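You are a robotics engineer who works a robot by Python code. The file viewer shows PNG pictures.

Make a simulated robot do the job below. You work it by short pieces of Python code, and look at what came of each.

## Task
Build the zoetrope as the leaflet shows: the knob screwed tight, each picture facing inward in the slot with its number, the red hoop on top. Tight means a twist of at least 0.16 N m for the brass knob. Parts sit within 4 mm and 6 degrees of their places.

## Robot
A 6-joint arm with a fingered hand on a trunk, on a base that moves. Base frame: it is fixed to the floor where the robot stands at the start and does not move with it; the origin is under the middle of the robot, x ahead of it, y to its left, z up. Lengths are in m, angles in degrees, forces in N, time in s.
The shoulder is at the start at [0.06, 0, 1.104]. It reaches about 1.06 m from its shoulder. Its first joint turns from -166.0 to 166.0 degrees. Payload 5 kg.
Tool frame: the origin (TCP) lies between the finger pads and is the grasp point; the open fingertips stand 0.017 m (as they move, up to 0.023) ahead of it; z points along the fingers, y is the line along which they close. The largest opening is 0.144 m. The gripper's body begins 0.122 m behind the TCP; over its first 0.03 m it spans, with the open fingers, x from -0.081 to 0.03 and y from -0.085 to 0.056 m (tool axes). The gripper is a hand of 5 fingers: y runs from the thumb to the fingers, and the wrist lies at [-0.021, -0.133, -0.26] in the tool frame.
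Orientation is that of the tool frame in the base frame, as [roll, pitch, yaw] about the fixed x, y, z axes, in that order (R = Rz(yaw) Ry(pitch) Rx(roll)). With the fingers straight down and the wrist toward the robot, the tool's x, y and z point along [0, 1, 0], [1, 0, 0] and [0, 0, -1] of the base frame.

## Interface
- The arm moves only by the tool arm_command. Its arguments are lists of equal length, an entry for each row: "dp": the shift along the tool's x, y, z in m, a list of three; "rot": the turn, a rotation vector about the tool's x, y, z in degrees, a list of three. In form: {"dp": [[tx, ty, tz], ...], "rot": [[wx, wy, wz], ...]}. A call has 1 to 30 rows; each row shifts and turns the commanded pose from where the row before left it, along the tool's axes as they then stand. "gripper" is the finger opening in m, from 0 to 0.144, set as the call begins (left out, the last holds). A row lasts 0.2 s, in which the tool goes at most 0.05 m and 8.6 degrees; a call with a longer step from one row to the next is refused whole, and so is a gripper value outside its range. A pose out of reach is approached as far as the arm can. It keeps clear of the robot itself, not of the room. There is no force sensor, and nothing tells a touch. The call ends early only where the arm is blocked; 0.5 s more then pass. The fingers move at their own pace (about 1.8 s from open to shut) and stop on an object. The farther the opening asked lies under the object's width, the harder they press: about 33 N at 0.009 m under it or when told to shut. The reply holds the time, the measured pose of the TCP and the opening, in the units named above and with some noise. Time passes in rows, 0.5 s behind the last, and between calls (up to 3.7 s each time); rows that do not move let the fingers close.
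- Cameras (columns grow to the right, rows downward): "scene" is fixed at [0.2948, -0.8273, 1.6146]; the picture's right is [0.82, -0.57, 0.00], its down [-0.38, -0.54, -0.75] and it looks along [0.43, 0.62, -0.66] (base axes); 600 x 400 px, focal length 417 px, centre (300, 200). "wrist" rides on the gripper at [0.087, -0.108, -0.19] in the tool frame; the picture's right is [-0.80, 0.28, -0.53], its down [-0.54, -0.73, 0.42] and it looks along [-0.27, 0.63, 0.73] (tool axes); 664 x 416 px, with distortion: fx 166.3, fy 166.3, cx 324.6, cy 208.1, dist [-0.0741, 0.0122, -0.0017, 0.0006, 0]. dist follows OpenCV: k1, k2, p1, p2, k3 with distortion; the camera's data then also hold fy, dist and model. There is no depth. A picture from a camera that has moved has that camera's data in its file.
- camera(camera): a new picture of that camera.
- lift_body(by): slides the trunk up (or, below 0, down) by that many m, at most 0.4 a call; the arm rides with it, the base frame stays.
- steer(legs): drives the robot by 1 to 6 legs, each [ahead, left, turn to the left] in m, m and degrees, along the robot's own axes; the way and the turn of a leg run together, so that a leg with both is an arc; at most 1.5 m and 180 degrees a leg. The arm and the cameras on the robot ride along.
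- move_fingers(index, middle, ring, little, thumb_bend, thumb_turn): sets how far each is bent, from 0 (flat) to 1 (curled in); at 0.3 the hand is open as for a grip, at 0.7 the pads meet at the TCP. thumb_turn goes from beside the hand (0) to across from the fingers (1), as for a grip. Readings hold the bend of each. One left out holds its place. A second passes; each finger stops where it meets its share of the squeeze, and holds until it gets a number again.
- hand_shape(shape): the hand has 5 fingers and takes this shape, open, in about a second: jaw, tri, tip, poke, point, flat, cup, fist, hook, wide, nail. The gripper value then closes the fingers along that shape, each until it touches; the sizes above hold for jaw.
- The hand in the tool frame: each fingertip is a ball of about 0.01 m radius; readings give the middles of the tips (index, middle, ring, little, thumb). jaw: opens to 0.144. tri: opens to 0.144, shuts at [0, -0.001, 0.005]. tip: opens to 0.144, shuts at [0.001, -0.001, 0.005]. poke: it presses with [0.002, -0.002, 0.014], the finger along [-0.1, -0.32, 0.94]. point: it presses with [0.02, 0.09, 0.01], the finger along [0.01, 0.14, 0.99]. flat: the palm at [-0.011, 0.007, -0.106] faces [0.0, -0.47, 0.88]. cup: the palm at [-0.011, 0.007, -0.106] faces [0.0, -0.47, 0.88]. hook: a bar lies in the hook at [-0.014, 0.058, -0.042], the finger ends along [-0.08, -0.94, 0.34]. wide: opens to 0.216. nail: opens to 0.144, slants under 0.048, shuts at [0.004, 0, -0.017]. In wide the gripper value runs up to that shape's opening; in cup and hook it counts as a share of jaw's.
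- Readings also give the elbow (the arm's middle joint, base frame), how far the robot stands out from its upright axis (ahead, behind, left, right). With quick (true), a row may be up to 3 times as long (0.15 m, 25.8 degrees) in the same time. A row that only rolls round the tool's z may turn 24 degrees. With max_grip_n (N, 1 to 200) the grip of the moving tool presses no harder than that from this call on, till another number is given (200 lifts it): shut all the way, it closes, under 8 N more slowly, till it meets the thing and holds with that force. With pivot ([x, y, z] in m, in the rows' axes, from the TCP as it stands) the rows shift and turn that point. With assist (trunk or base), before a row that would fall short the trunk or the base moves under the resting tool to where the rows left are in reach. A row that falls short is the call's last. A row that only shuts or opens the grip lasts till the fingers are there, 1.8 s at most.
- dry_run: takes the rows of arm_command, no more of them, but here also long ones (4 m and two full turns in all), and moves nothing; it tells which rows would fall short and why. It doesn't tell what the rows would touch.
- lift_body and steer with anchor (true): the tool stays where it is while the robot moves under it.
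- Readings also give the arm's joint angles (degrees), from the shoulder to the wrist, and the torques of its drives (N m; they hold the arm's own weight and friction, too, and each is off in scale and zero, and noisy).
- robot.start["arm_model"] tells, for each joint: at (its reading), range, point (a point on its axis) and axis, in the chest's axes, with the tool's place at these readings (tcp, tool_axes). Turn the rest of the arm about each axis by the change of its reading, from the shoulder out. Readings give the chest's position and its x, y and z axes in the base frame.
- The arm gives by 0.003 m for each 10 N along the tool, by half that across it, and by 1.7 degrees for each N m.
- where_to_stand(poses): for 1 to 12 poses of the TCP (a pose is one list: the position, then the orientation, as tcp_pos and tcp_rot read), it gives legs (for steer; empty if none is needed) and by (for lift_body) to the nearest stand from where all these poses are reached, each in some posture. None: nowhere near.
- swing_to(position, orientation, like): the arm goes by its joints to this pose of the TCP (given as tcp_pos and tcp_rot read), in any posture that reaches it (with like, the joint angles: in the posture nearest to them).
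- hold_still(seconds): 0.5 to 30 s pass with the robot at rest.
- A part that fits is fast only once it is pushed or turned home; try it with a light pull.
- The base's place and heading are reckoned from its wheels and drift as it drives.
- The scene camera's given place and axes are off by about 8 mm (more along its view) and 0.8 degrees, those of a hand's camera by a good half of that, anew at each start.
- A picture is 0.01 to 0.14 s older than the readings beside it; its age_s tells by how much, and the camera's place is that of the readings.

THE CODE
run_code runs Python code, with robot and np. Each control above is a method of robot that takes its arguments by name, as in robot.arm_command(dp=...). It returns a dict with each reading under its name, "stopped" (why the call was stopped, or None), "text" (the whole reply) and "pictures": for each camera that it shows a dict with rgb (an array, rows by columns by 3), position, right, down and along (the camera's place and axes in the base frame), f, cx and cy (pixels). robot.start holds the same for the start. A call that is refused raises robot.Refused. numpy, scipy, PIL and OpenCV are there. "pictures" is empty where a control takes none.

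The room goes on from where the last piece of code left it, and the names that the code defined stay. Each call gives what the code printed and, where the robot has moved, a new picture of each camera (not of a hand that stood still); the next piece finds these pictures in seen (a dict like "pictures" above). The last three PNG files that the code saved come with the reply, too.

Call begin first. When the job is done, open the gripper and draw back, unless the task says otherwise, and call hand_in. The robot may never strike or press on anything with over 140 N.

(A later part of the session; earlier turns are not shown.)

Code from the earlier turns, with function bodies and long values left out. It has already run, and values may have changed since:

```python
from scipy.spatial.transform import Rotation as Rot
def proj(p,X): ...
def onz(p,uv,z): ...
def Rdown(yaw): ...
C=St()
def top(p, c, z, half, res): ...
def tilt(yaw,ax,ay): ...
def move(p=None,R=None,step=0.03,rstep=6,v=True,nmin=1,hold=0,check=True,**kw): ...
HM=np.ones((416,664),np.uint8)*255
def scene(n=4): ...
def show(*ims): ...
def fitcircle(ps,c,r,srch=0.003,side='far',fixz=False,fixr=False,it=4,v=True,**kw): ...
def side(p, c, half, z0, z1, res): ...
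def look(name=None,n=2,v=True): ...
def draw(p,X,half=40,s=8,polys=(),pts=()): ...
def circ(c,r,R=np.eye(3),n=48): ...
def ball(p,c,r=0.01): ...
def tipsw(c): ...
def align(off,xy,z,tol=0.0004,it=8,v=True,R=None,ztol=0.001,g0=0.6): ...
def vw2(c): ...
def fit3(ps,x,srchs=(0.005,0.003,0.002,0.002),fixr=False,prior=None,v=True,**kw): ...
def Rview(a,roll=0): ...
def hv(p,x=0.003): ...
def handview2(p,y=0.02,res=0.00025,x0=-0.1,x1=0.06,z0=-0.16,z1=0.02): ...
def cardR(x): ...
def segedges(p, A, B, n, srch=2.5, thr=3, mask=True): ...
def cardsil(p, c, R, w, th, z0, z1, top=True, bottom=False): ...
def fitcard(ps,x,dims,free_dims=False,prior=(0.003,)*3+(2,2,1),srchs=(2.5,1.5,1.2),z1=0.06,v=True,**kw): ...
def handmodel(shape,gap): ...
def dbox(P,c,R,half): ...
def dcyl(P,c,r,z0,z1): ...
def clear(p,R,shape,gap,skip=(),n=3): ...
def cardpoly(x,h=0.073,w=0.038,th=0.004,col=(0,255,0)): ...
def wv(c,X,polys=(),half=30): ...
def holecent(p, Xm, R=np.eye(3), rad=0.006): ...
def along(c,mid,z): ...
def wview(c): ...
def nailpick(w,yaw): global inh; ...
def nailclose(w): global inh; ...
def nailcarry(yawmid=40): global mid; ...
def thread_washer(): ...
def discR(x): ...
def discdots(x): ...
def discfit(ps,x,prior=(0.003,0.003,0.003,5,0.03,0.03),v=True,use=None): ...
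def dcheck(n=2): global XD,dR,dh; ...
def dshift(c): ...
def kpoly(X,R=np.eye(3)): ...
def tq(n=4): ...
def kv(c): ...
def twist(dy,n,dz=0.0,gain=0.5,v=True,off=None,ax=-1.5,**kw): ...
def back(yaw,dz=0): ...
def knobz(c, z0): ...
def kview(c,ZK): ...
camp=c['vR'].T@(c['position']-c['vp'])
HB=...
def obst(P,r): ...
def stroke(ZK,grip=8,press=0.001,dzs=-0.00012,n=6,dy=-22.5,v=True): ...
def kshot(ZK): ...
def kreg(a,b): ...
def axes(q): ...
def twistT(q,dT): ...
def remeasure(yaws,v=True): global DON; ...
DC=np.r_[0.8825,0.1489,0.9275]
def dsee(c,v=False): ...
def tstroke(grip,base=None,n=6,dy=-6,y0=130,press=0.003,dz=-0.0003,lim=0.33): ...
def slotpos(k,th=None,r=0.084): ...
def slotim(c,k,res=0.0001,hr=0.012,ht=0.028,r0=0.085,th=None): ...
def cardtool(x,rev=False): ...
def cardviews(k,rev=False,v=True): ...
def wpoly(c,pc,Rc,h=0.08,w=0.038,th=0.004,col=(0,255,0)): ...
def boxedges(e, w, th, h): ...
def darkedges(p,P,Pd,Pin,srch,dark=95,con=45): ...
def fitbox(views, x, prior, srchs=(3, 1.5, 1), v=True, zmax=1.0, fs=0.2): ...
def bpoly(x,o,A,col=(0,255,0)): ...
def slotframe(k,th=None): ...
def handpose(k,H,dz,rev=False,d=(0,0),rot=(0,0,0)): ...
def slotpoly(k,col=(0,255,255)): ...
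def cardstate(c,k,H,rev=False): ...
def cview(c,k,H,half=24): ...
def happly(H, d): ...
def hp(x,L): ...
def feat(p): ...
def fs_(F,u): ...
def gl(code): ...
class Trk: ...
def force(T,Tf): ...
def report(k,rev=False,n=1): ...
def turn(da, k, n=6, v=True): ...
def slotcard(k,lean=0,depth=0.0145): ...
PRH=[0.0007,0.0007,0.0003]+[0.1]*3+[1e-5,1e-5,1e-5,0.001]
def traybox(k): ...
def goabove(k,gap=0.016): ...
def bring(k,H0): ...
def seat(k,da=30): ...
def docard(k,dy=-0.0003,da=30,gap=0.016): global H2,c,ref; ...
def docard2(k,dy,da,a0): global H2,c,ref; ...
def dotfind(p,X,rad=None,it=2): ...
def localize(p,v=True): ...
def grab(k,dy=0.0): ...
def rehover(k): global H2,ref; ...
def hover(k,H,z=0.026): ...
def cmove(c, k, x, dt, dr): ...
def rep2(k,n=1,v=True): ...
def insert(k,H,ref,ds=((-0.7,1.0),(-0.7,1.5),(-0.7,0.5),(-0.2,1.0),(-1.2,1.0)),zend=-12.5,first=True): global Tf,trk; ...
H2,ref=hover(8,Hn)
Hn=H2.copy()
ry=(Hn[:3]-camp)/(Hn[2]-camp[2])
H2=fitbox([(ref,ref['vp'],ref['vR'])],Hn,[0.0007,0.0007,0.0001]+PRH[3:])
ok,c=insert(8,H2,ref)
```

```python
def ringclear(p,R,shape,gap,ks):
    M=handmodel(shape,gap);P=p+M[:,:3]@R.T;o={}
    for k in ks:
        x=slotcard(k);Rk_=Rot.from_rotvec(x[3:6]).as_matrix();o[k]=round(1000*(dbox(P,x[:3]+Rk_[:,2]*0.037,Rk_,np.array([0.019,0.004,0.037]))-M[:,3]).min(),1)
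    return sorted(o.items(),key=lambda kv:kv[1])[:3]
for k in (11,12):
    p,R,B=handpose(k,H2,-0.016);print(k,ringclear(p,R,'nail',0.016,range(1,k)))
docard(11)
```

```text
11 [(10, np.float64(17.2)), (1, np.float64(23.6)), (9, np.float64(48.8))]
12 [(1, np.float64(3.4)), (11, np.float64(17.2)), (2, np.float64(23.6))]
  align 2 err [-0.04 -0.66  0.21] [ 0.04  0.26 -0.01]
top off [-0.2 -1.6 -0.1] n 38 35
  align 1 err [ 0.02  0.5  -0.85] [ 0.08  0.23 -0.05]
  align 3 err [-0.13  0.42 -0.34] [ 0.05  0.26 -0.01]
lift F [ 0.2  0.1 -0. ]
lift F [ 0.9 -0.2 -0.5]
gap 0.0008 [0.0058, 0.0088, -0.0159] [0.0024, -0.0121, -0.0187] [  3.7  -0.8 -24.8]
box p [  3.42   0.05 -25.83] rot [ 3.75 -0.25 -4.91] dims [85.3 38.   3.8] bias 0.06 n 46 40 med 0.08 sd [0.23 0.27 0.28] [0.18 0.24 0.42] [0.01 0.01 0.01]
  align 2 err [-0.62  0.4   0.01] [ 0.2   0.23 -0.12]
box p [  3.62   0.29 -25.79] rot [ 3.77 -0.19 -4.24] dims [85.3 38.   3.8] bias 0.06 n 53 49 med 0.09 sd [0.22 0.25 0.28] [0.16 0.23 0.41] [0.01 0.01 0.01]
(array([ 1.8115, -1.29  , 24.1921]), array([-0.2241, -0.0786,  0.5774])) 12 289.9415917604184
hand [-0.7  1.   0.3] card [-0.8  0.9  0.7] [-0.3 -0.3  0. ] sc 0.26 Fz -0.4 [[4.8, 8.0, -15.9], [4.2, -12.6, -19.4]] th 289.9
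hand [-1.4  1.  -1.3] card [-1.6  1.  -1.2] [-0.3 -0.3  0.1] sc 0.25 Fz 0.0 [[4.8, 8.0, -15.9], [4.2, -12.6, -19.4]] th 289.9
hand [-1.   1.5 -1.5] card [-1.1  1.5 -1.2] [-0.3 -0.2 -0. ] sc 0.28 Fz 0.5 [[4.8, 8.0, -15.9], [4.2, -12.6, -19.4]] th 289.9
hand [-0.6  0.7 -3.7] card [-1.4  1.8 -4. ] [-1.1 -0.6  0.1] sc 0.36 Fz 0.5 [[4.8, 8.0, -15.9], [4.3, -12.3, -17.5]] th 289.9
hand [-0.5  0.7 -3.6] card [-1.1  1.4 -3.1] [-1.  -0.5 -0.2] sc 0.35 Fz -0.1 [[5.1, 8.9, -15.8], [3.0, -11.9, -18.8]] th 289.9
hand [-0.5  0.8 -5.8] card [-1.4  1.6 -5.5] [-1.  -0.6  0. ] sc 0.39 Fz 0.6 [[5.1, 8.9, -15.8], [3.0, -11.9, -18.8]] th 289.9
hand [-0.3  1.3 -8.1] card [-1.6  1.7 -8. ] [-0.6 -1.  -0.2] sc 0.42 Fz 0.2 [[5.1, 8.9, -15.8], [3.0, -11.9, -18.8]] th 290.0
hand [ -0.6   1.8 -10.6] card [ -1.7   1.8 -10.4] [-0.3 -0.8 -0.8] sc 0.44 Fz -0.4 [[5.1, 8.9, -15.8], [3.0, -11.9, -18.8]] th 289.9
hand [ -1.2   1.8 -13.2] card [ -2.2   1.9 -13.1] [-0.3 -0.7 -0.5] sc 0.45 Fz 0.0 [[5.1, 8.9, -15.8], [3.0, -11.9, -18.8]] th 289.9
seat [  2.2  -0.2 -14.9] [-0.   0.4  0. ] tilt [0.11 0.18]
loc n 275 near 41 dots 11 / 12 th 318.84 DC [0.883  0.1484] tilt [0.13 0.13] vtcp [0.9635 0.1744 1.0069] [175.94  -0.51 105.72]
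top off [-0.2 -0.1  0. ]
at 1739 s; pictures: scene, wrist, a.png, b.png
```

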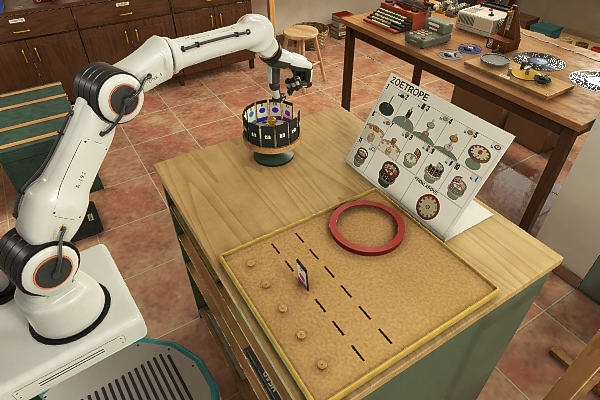

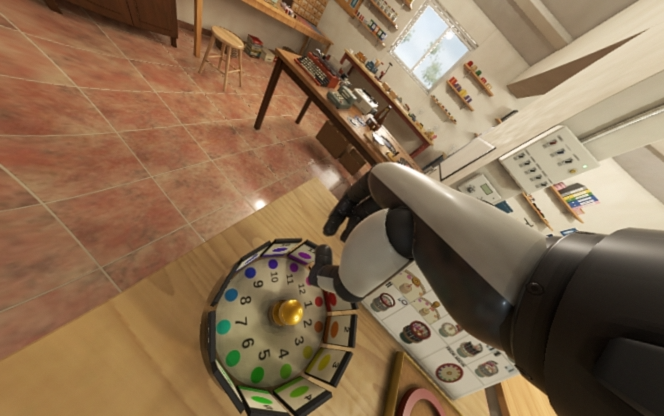

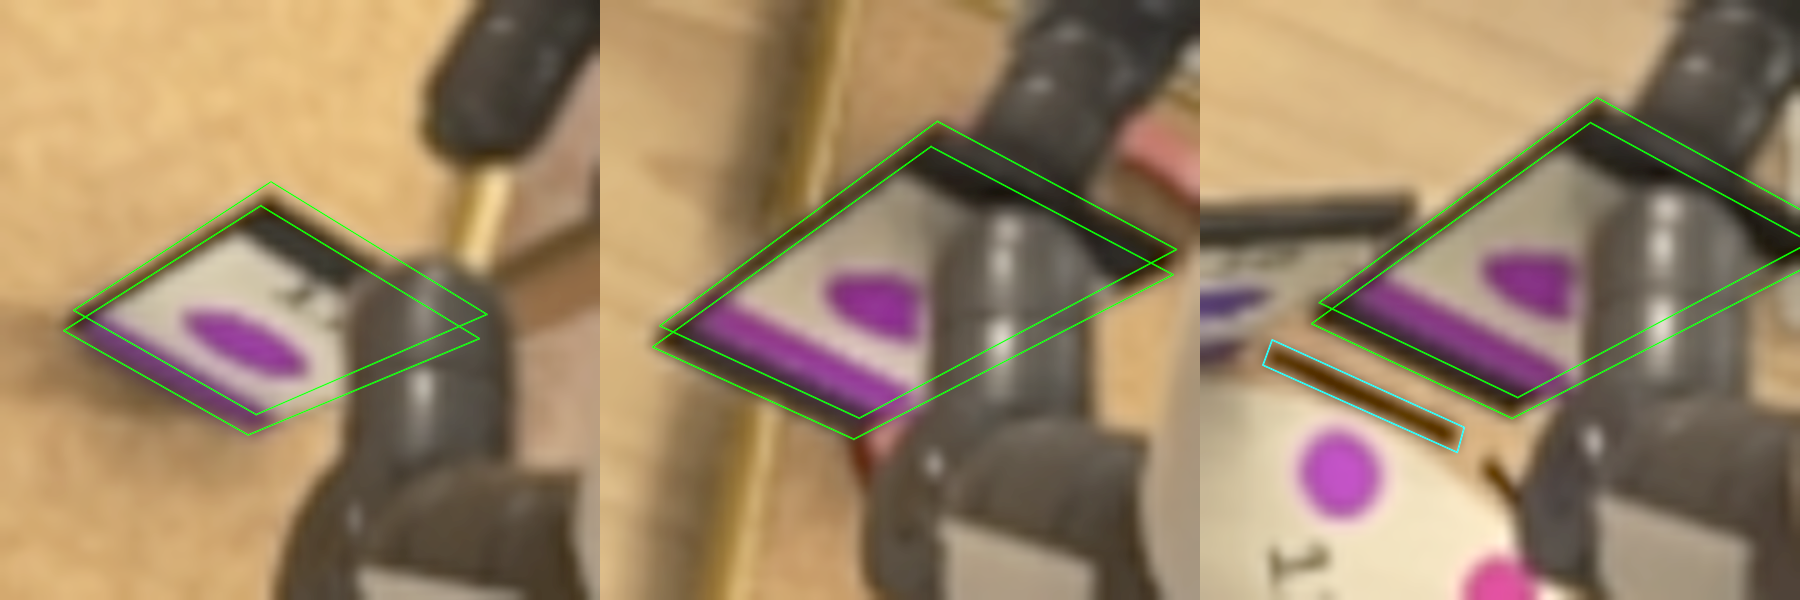

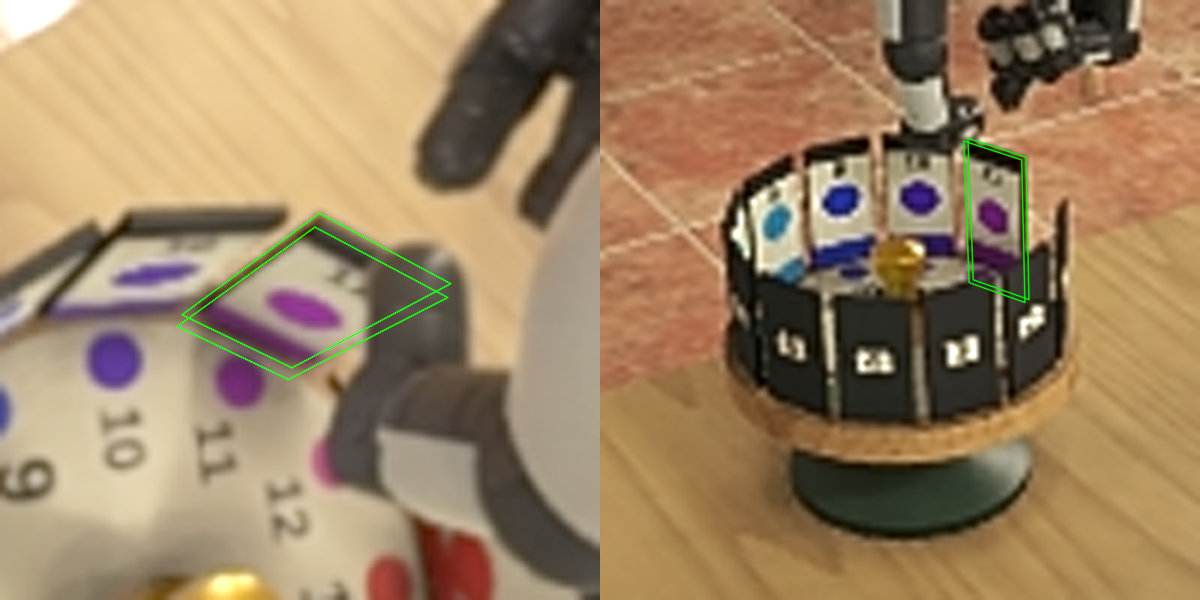

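```python
k=12
c,d,a0=goabove(k)
assert np.abs(d[:2]-[0,-0.0009]).max()<0.0015
H0,a=grab(k,dy=-0.0005);H,b=bring(k,H0)
p,R,B=handpose(k,H,0.08);S=slotframe(k)[0]
c=align(B,S[:2],S[2]+0.08,R=R,v=False,tol=0.0006,it=5,ztol=0.002)
c=look(n=3,v=False);H=fitbox([(c,c['vp'],c['vR'])],H,PRH);print(cardstate(c,k,H))
p,R,B=handpose(k,H,0.06);c=align(B,S[:2],S[2]+0.06,R=R,v=False,tol=0.001,it=3,ztol=0.002)
H2,ref=hover(k,H);top3=np.hstack([a0,b,cview(ref,k,H2,30)]);show(top3)
```

```text
align 2 err [-0.45 -0.84 -0.23] [-0.14  0.13 -0.01]
top off [-0.2 -2.2 -0.1] n 37 33
  align 4 err [-0.39  0.55 -0.67] [-0.15  0.13 -0.01]
  align 0 err [-0.34 -0.43 -0.64] [-0.15  0.06 -0.06]
lift F [-0.8 -0.   0.5]
lift F [ 1.2 -0.5 -0.2]
gap 0.0 [0.0051, 0.0084, -0.0156] [0.0029, -0.0119, -0.0182] [  3.4  -1.1 -24.7]
box p [  2.99  -0.78 -25.65] rot [ 4.34 -1.01 -5.59] dims [85.3 38.   3.8] bias 0.06 n 45 40 med 0.11 sd [0.26 0.28 0.28] [0.18 0.27 0.49] [0.01 0.01 0.01]
  align 1 err [-0.6   0.75  0.43] [-0.02  0.2  -0.07]
  align 4 err [-0.07 -0.04  0.35] [-0.    0.18 -0.05]
box p [  3.17  -0.47 -25.59] rot [ 3.97 -0.8  -4.88] dims [85.3 38.   3.8] bias 0.06 n 59 51 med 0.12 sd [0.22 0.26 0.28] [0.16 0.24 0.46] [0.01 0.01 0.01]
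(array([ 0.2633,  1.1294, 79.6084]), array([-0.5478,  0.2605,  0.6632]))
  align 3 err [ 0.4   0.27 -0.31] [-0.03  0.34  0.15]
box p [  2.8   -0.37 -25.54] rot [ 4.41 -0.84 -6.65] dims [85.3 38.   3.8] bias 0.06 n 57 52 med 0.09 sd [0.22 0.26 0.28] [0.17 0.22 0.43] [0.01 0.01 0.01]
(array([-1.2461, -1.1866, 24.4733]), array([ 0.0827,  0.028 , -1.6333])) 11 318.83733980816737
at 1768 s; pictures: scene, wrist, a.png
```

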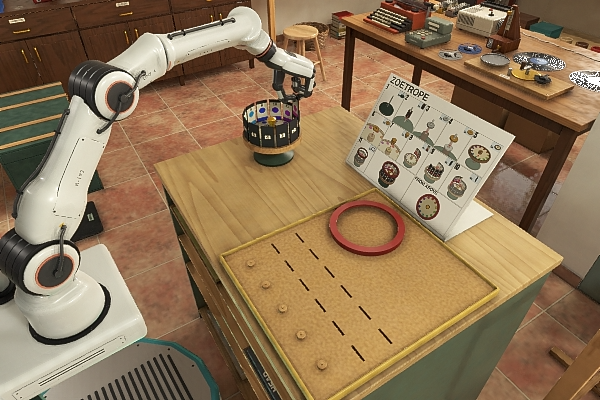

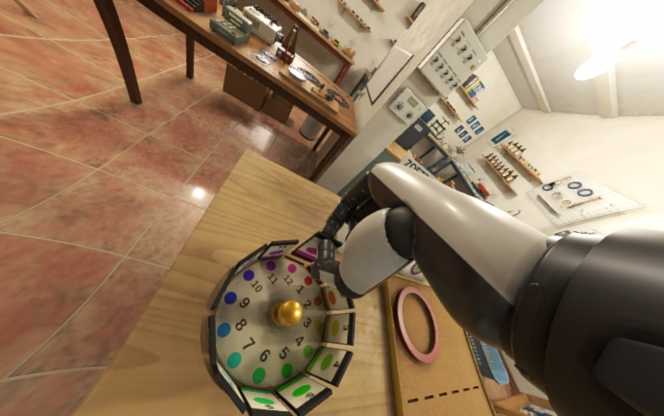

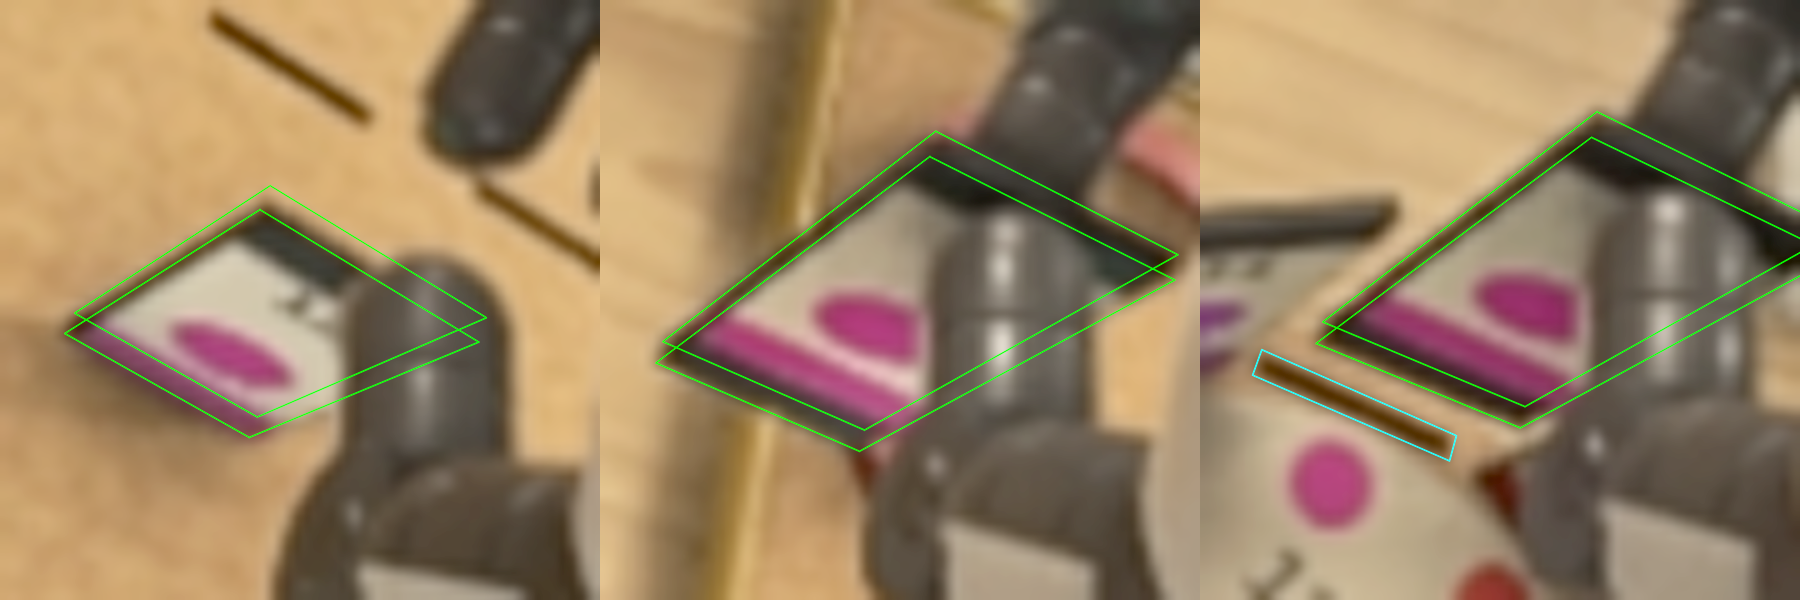

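```python
ok,c=insert(12,H2,ref)
if ok: show(np.hstack(seat(12,da=0)))
else: show(cview(c,12,H2,30))
```

```text
hand [-0.7  1.   1.1] card [-0.6  0.7  1.8] [ 0.2 -0.3  0.1] sc 0.23 Fz 0.1 [[5.1, 8.4, -15.6], [3.1, -12.3, -18.0]] th 318.8
hand [-0.4  1.5 -0.4] card [-0.1  1.3  0.2] [ 0.2 -0.1 -0. ] sc 0.30 Fz 0.2 [[5.1, 8.4, -15.6], [3.1, -12.3, -18.0]] th 318.8
hand [-0.7  0.6 -1.8] card [-0.9  0.6 -1.2] [ 0.  -0.4  0.2] sc 0.27 Fz 0.1 [[5.1, 8.4, -15.6], [3.1, -12.3, -18.0]] th 318.8
hand [-0.9  0.4 -3.9] card [-1.1  1.3 -3.6] [-0.9 -0.3 -2. ] sc 0.33 Fz -0.4 [[5.1, 8.4, -15.6], [3.1, -12.3, -18.0]] th 318.7
hand [-0.9  0.5 -4. ] card [-1.   1.3 -3.8] [-0.7 -0.3 -1.8] sc 0.34 Fz -0.5 [[5.1, 8.4, -15.6], [3.1, -12.3, -18.0]] th 318.8
hand [-1.5  0.6 -6.4] card [-1.4  1.7 -7. ] [-0.7 -0.  -1.7] sc 0.38 Fz -0.3 [[5.1, 8.4, -15.6], [3.1, -12.3, -18.0]] th 318.9
hand [-1.7  0.  -8.9] card [-1.7  1.9 -9.9] [-1.2 -0.  -1.6] sc 0.45 Fz -0.6 [[5.1, 8.4, -15.6], [3.1, -12.3, -18.0]] th 319.0
hand [ -1.4   0.4 -11.2] card [ -1.7   1.9 -12.3] [-0.8 -0.3 -1.6] sc 0.44 Fz -0.3 [[5.1, 8.4, -15.6], [3.1, -12.3, -18.0]] th 319.0
hand [ -1.9   0.4 -14.1] card [ -2.    2.  -15.2] [-0.8 -0.1 -1.6] sc 0.48 Fz 0.0 [[5.1, 8.4, -15.6], [3.1, -12.3, -18.0]] th 319.1
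seat [ -2.3   1.  -15.4] [-0.1 -0.2 -0.4] tilt [0.18 0.15]
loc n 141 near 10 dots 10 / 10 th 319.02 DC [0.8824 0.1492] tilt [0.13 0.03] vtcp [0.9675 0.1301 1.0064] [175.9   -0.86  71.99]
top off [-0.2 -2.4  0. ]
at 1784 s; pictures: scene, wrist, a.png
```

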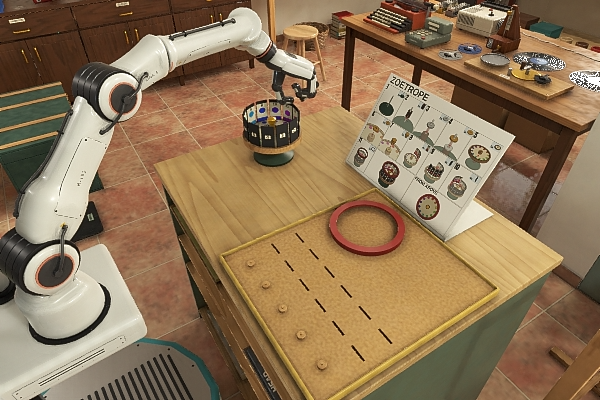

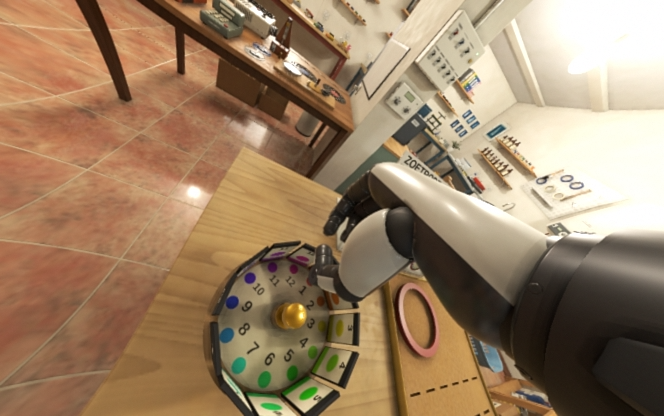

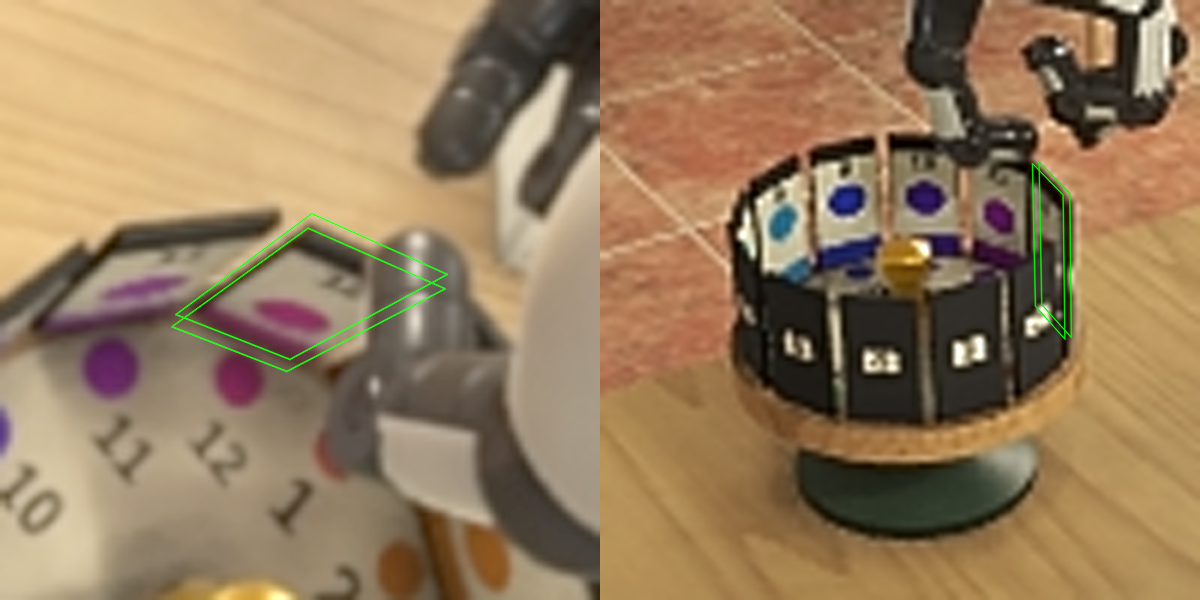

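```python
move(C.p+[0,0,0.03],v=False)
RV=[]
for cam,y in (([0.0,0.0,1.225],90),([0.06,0.05,1.225],60),([-0.06,0.05,1.225],100),([-0.03,-0.07,1.225],120),([0.05,-0.05,1.225],130),([0,0,1.225],30)):
    R=Rdown(y);p=np.r_[DC[:2]+cam[:2],cam[2]]-R@camp
    o=obst(p+HB[:,:3]@R.T,HB[:,3])
    try:
        assert o>0.02
        move(p,R,v=False,hold=1);RV.append(look(n=4))
    except Exception as e: print('skip',cam,o,e)
ZT=0.9983
def ringpl(): return [(np.array([slotframe(k)[0]+[0,0,ZT-DC[2]]+slotframe(k)[1]@[a*0.019,b*0.002,0] for a,b in((-1,-1),(1,-1),(1,1),(-1,1),(-1,-1))]),(0,255,0)) for k in range(1,13)]
show(draw(RV[0],DC+[0,0,0.04],100,5,ringpl()),np.hstack([top(c,DC,ZT,0.105,0.0004) for c in RV[1:4]]))
```

```text
skip [0.0, 0.0, 1.225] 0.00576367194486254 
skip [0.06, 0.05, 1.225] 0.016968888956371275 
loc n 276 near 21 dots 11 / 11 th 319.08 DC [0.8829 0.149 ] tilt [0.18 0.07] vtcp [0.9456 0.1327 1.0317] [179.62   0.09 100.13]
skip [-0.03, -0.07, 1.225] 0.015205556007538517 
[[-10.568  47.49    0.     35.811 -13.02   70.823 -30.372   0.   ]
 [ -7.538  61.882   0.     11.775  -9.391  81.947 -46.146   0.021]
 [ -5.099  63.388   0.     11.774  -0.885  78.555 -57.692   0.058]]
skip [0.05, -0.05, 1.225] 0.05492212344888792 path bad
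loc n 207 near 109 dots 12 / 12 th 319.01 DC [0.8827 0.1492] tilt [0.   0.03] vtcp [0.8646 0.0097 1.0319] [179.61  -0.21  30.1 ]
at 1789 s; pictures: scene, wrist, a.png, b.png
```

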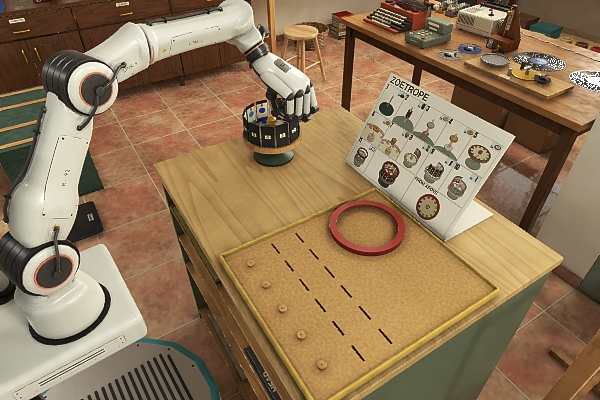

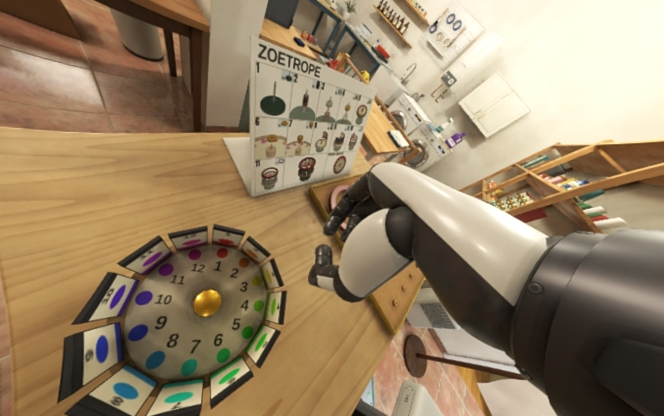

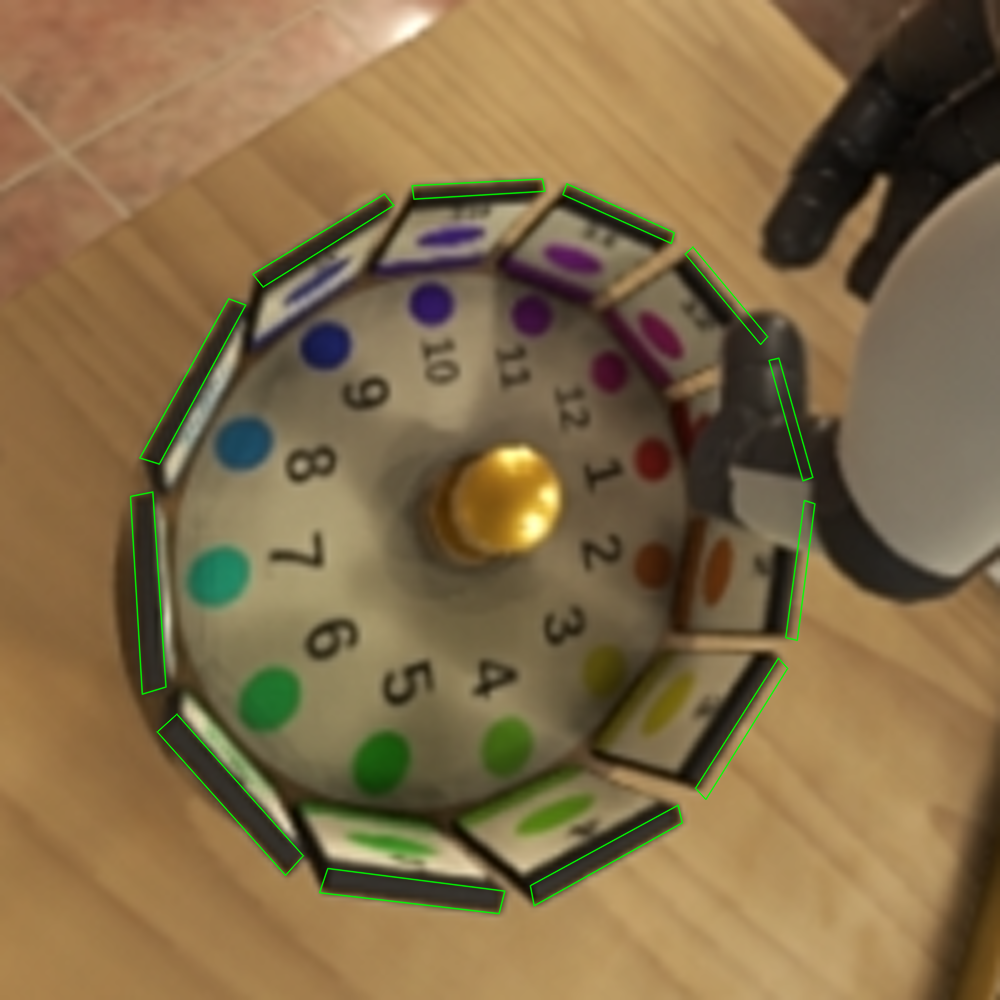

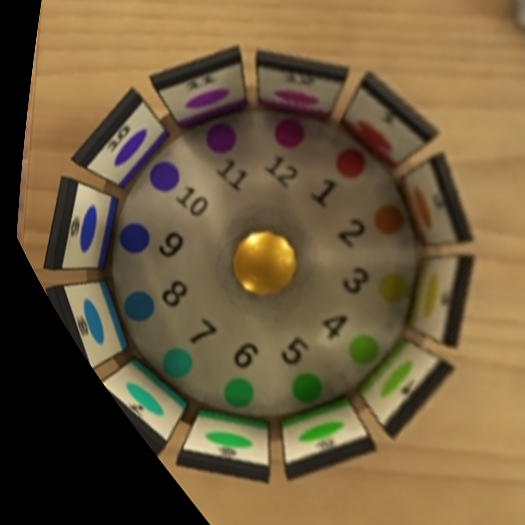

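```python
def tops(ps,zt=ZT):
    out={}
    for k in range(1,13):
        o=[]
        for c in ps:
            S,Rs=slotframe(k,c['th']);X=np.r_[S[:2],zt]
            e=Rs.T@(c['position']-X)
            sg=1 if e[1]<0 else -1   # far top edge is a clean outline
            P=X+np.outer(np.linspace(-0.015,0.015,12),Rs[:,0])+Rs[:,1]*0.002*sg;u=proj(c,P)
            if u[:,0].min()<8 or u[:,1].max()>408 or u[:,0].max()>655 or u[:,1].min()<8 or abs(e[1])<0.03: continue
            if c['cam']=='wrist' and (HM[u[:,1].astype(int),u[:,0].astype(int)]==0).any(): continue
            E=darkedges(c,P,Rs[:,0],(X-Rs[:,1]*0.02*sg)[None],3.5)
            if len(E)>7: o.append(round(np.median((onz(c,np.array([u for i,u,n in E]),zt)-X)@Rs[:,1]-0.002*sg)*1000,1))
        out[k]=o
    return out
print({k:[float(a) for a in v] for k,v in tops(RV).items()})
HC=np.array([0.8782,-0.2967,0.871]);HV=[]
move(C.p+[0,0,0.02],v=False)
for p,y in (([0.78,-0.27,0.95],90),([0.72,-0.36,0.90],90),([0.88,-0.40,0.92],100)):
    move(p,y,v=False,hold=1);HV.append(look(n=4))
pl=[(circ(HC,0.096),(0,255,0)),(circ(HC,0.0785),(0,255,0)),(circ(HC-[0,0,0.015],0.0785),(0,255,255))]
show(*[wv(c,HC,half=75) for c in HV])
```

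```text
{1: [0.2], 2: [-3.2], 3: [-2.8, -3.3], 4: [0.1, -0.3], 5: [-0.1, -0.2], 6: [0.3], 7: [], 8: [], 9: [-0.1, -0.1], 10: [-0.3, -0.3], 11: [-0.4, -0.3], 12: [-2.5]}
loc n 274 near 148 dots 0 / 0 th 319.01 DC [0.8827 0.1492] tilt [0. 0.] vtcp [ 0.783  -0.271   0.9485] [179.6    0.07  89.98]
loc n 269 near 149 dots 0 / 0 th 319.01 DC [0.8827 0.1492] tilt [0. 0.] vtcp [ 0.7235 -0.3623  0.8953] [179.46  -0.19  90.  ]
loc n 261 near 152 dots 0 / 0 th 319.01 DC [0.8827 0.1492] tilt [0. 0.] vtcp [ 0.8838 -0.3994  0.9153] [179.85  -0.27  99.99]
at 1796 s; pictures: scene, wrist, a.png, b.png, c.png
```

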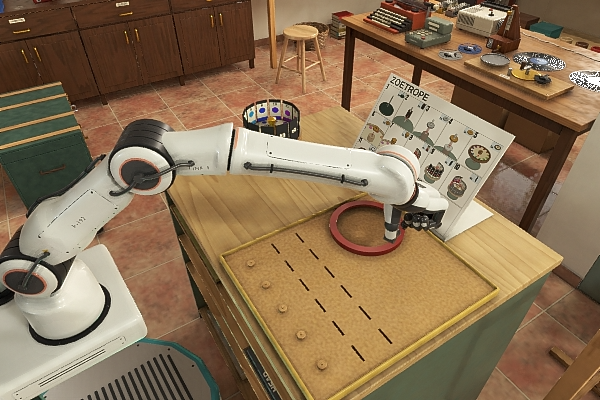

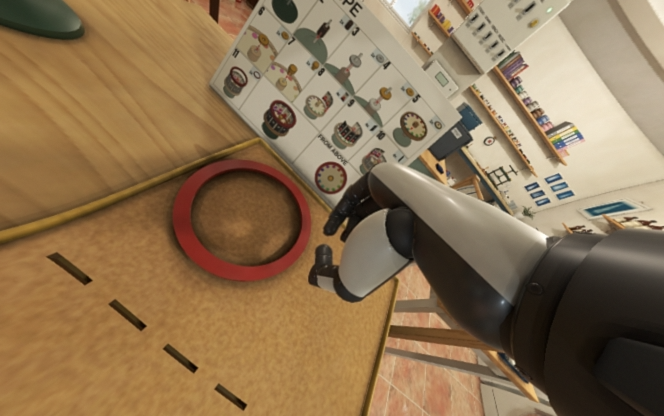

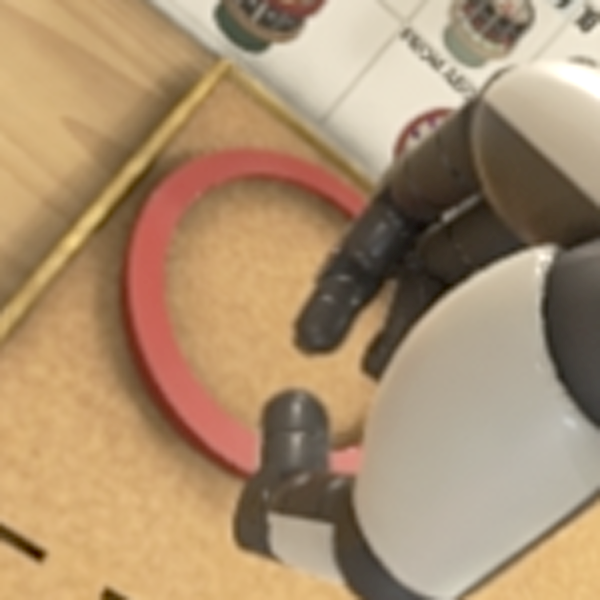

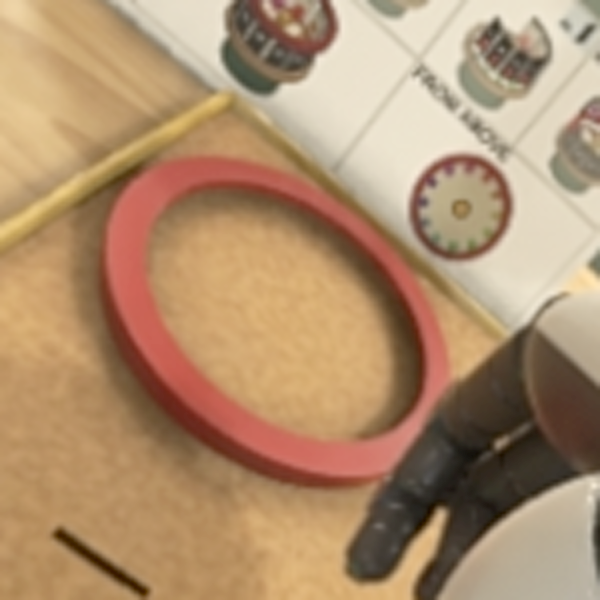

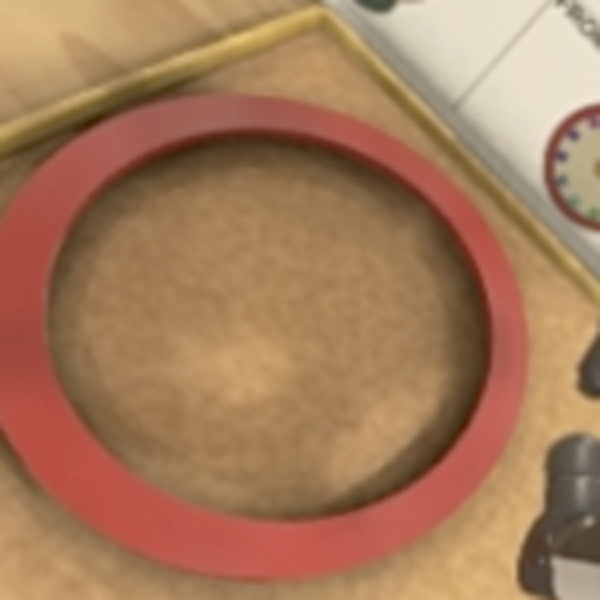

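```python
xo=fitcircle(HV,HC,0.096,side='far');xi=fitcircle(HV,HC,0.0785,side='near')
move(C.p+[-0.1,0,0.12],v=False)
move([0.75,-0.3,1.08],45,v=False)
r=robot.hand_shape(shape='wide');C.last=r;WT={}
for g in (0.216,0.20,0.185,0.216):
    move(gripper=g,max_grip_n=10,hold=4,v=False);WT[g]=np.array(C.last['fingertips']);print(g,C.last['finger_gap'],C.last['bend'],C.last['fingertips'])
c=look(n=2);s=scene(3)
im=top(HV[2],HC,0.862,0.16,0.0004)
show(im,draw(s,c['vp']+[0,0,0.04],90,4,[(ball(s,T),(0,255,255)) for T in tipsw(c)]),np.hstack([side(HV[1],HC+[0.0785*np.cos(a),0.0785*np.sin(a),0],0.02,0.85,0.89,0.0001) for a in (0.0,)]))
```

```text
circle [ 0.878  -0.2966  0.8711  0.0959] n 53 med px 0.18
circle [ 0.8782 -0.2968  0.8709  0.0787] n 61 med px 0.17
0.216 0.2161 [0.14, 0.15, 0.12, 0.0, 0.0, 1.0] [[0.0084, 0.1167, -0.0252], [-0.016, 0.1174, -0.0243], [-0.0398, 0.1178, -0.029], [-0.0643, 0.1089, -0.0529], [0.0004, -0.1201, -0.0223]]
0.2 0.1997 [0.19, 0.19, 0.17, 0.03, 0.0, 1.0] [[0.0079, 0.11, -0.0159], [-0.0162, 0.111, -0.0153], [-0.0387, 0.1115, -0.021], [-0.0643, 0.107, -0.0492], [-0.0003, -0.1108, -0.0182]]
0.185 0.1853 [0.22, 0.22, 0.21, 0.12, 0.0, 1.0] [[0.0074, 0.102, -0.0094], [-0.0167, 0.1026, -0.0074], [-0.0397, 0.1032, -0.0142], [-0.0613, 0.0994, -0.041], [-0.0011, -0.1043, -0.0097]]
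0.216 0.2157 [0.14, 0.15, 0.12, 0.0, 0.0, 1.0] [[0.0096, 0.1167, -0.0252], [-0.0163, 0.118, -0.0243], [-0.0395, 0.1185, -0.0282], [-0.0653, 0.1107, -0.0546], [0.0001, -0.1199, -0.0229]]
loc n 319 near 138 dots 0 / 0 th 319.01 DC [0.8827 0.1492] tilt [0. 0.] vtcp [ 0.7522 -0.3018  1.0779] [179.83  -0.21  45.12]
at 1808 s; pictures: scene, wrist, a.png, b.png, c.png
```

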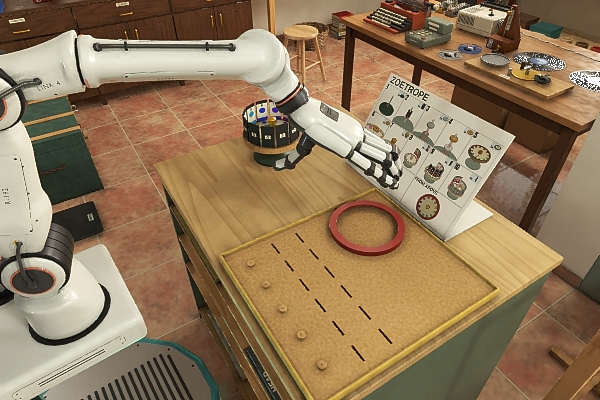

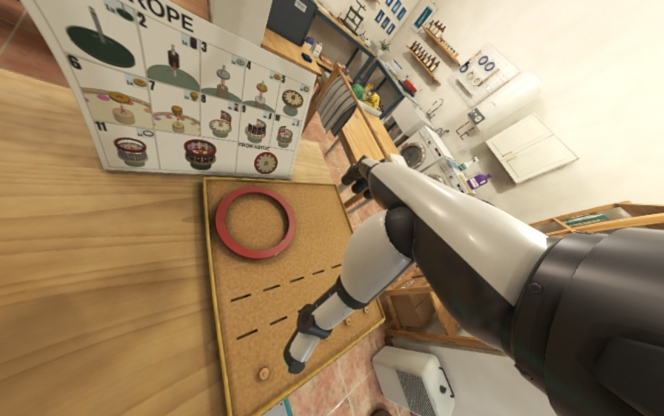

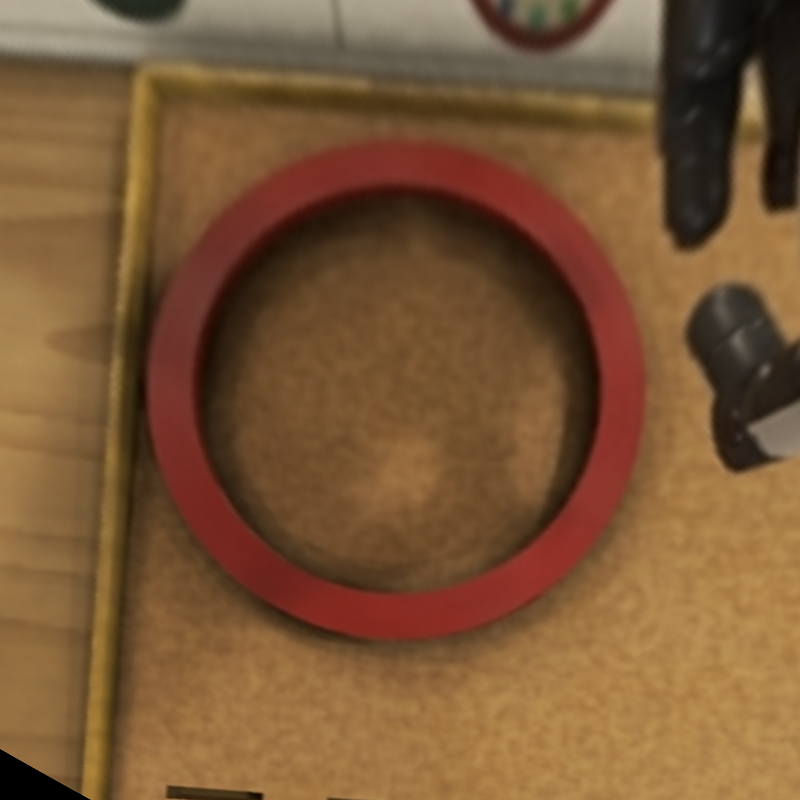

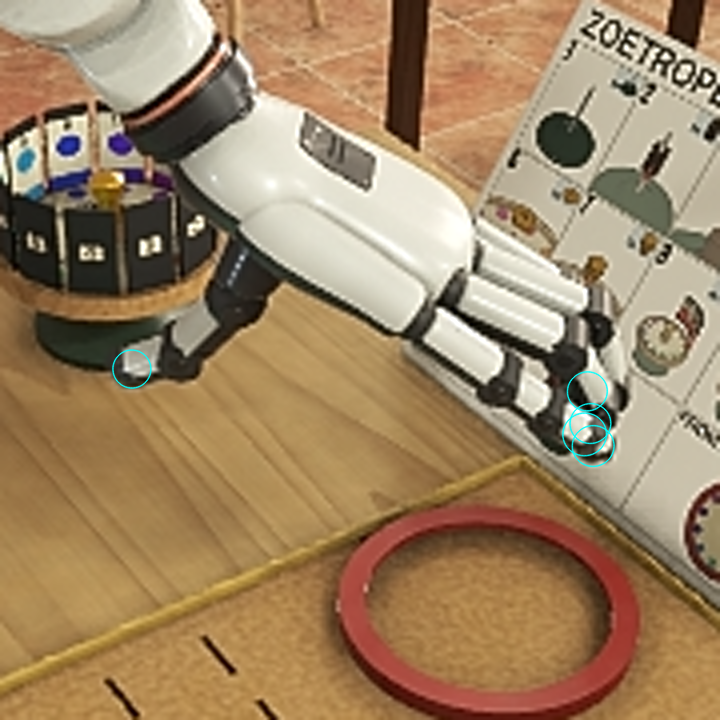

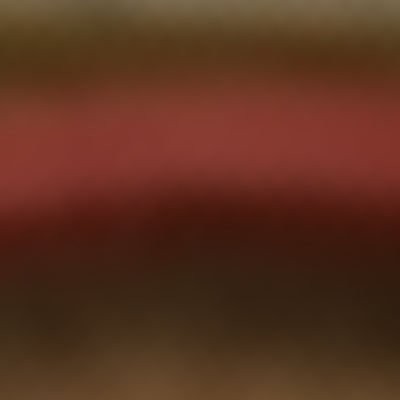

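```python
r=robot.hand_shape(shape='nail');C.last=r
move(gripper=0.029,hold=4,v=False);tp=np.array(C.last['fingertips']);print(tp)
HC=np.array([0.8781,-0.2967,0.871]);az=-65;er=np.array([np.cos(np.radians(az)),np.sin(np.radians(az)),0])
R=tilt(az+90,-2,0);NH=(tp[0]+tp[4])/2;print(NH)
G=HC+er*0.0873+[0,0,-0.0015]
M=handmodel('nail',0.029);P=G-R@NH+M[:,:3]@R.T
print('leaflet margin',((1.005+0.077*(P[:,1]+0.24)+(P[:,2]-0.84)*0.46-P[:,0])*0.9-M[:,3]).min(),'low',(P[:,2]-M[:,3]).min())
move(G-R@NH+[0,0,0.1],R,v=False);move(G-R@NH+[0,0,0.035],R,v=False)
c=align(NH,G[:2],G[2]+0.025,R=R,v=False,tol=0.0005)
c=look(n=3);s=scene(3)
def hpoly(X,Rw=np.eye(3)): return [(circ(X,0.096,Rw,96),(0,255,0)),(circ(X,0.0786,Rw,96),(0,255,0)),(circ(X-0.015*Rw[:,2],0.096,Rw,96),(0,255,255))]
show(draw(c,HC+er*0.03,90,5,hpoly(HC)),draw(s,G,50,8,hpoly(HC)+[(ball(s,T),(255,255,0)) for T in tipsw(c)[[0,4]]]))
```

```text
[[ 0.0037  0.0251 -0.0161]
 [-0.0129 -0.0051 -0.0669]
 [-0.0349 -0.0097 -0.0792]
 [-0.051  -0.0117 -0.0875]
 [ 0.0035 -0.0262 -0.0182]]
[ 0.0036 -0.0006 -0.0171]
leaflet margin 0.05491631680608006 low 0.8584793489332199
  align 2 err [-0.03 -0.17 -0.53] [0.09 0.16 0.02]
loc n 81 near 36 dots 0 / 0 th 319.01 DC [0.8827 0.1492] tilt [0. 0.] vtcp [ 0.9123 -0.3783  0.8778] [177.86  -0.1   24.98]
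at 1816 s; pictures: scene, wrist, a.png, b.png
```

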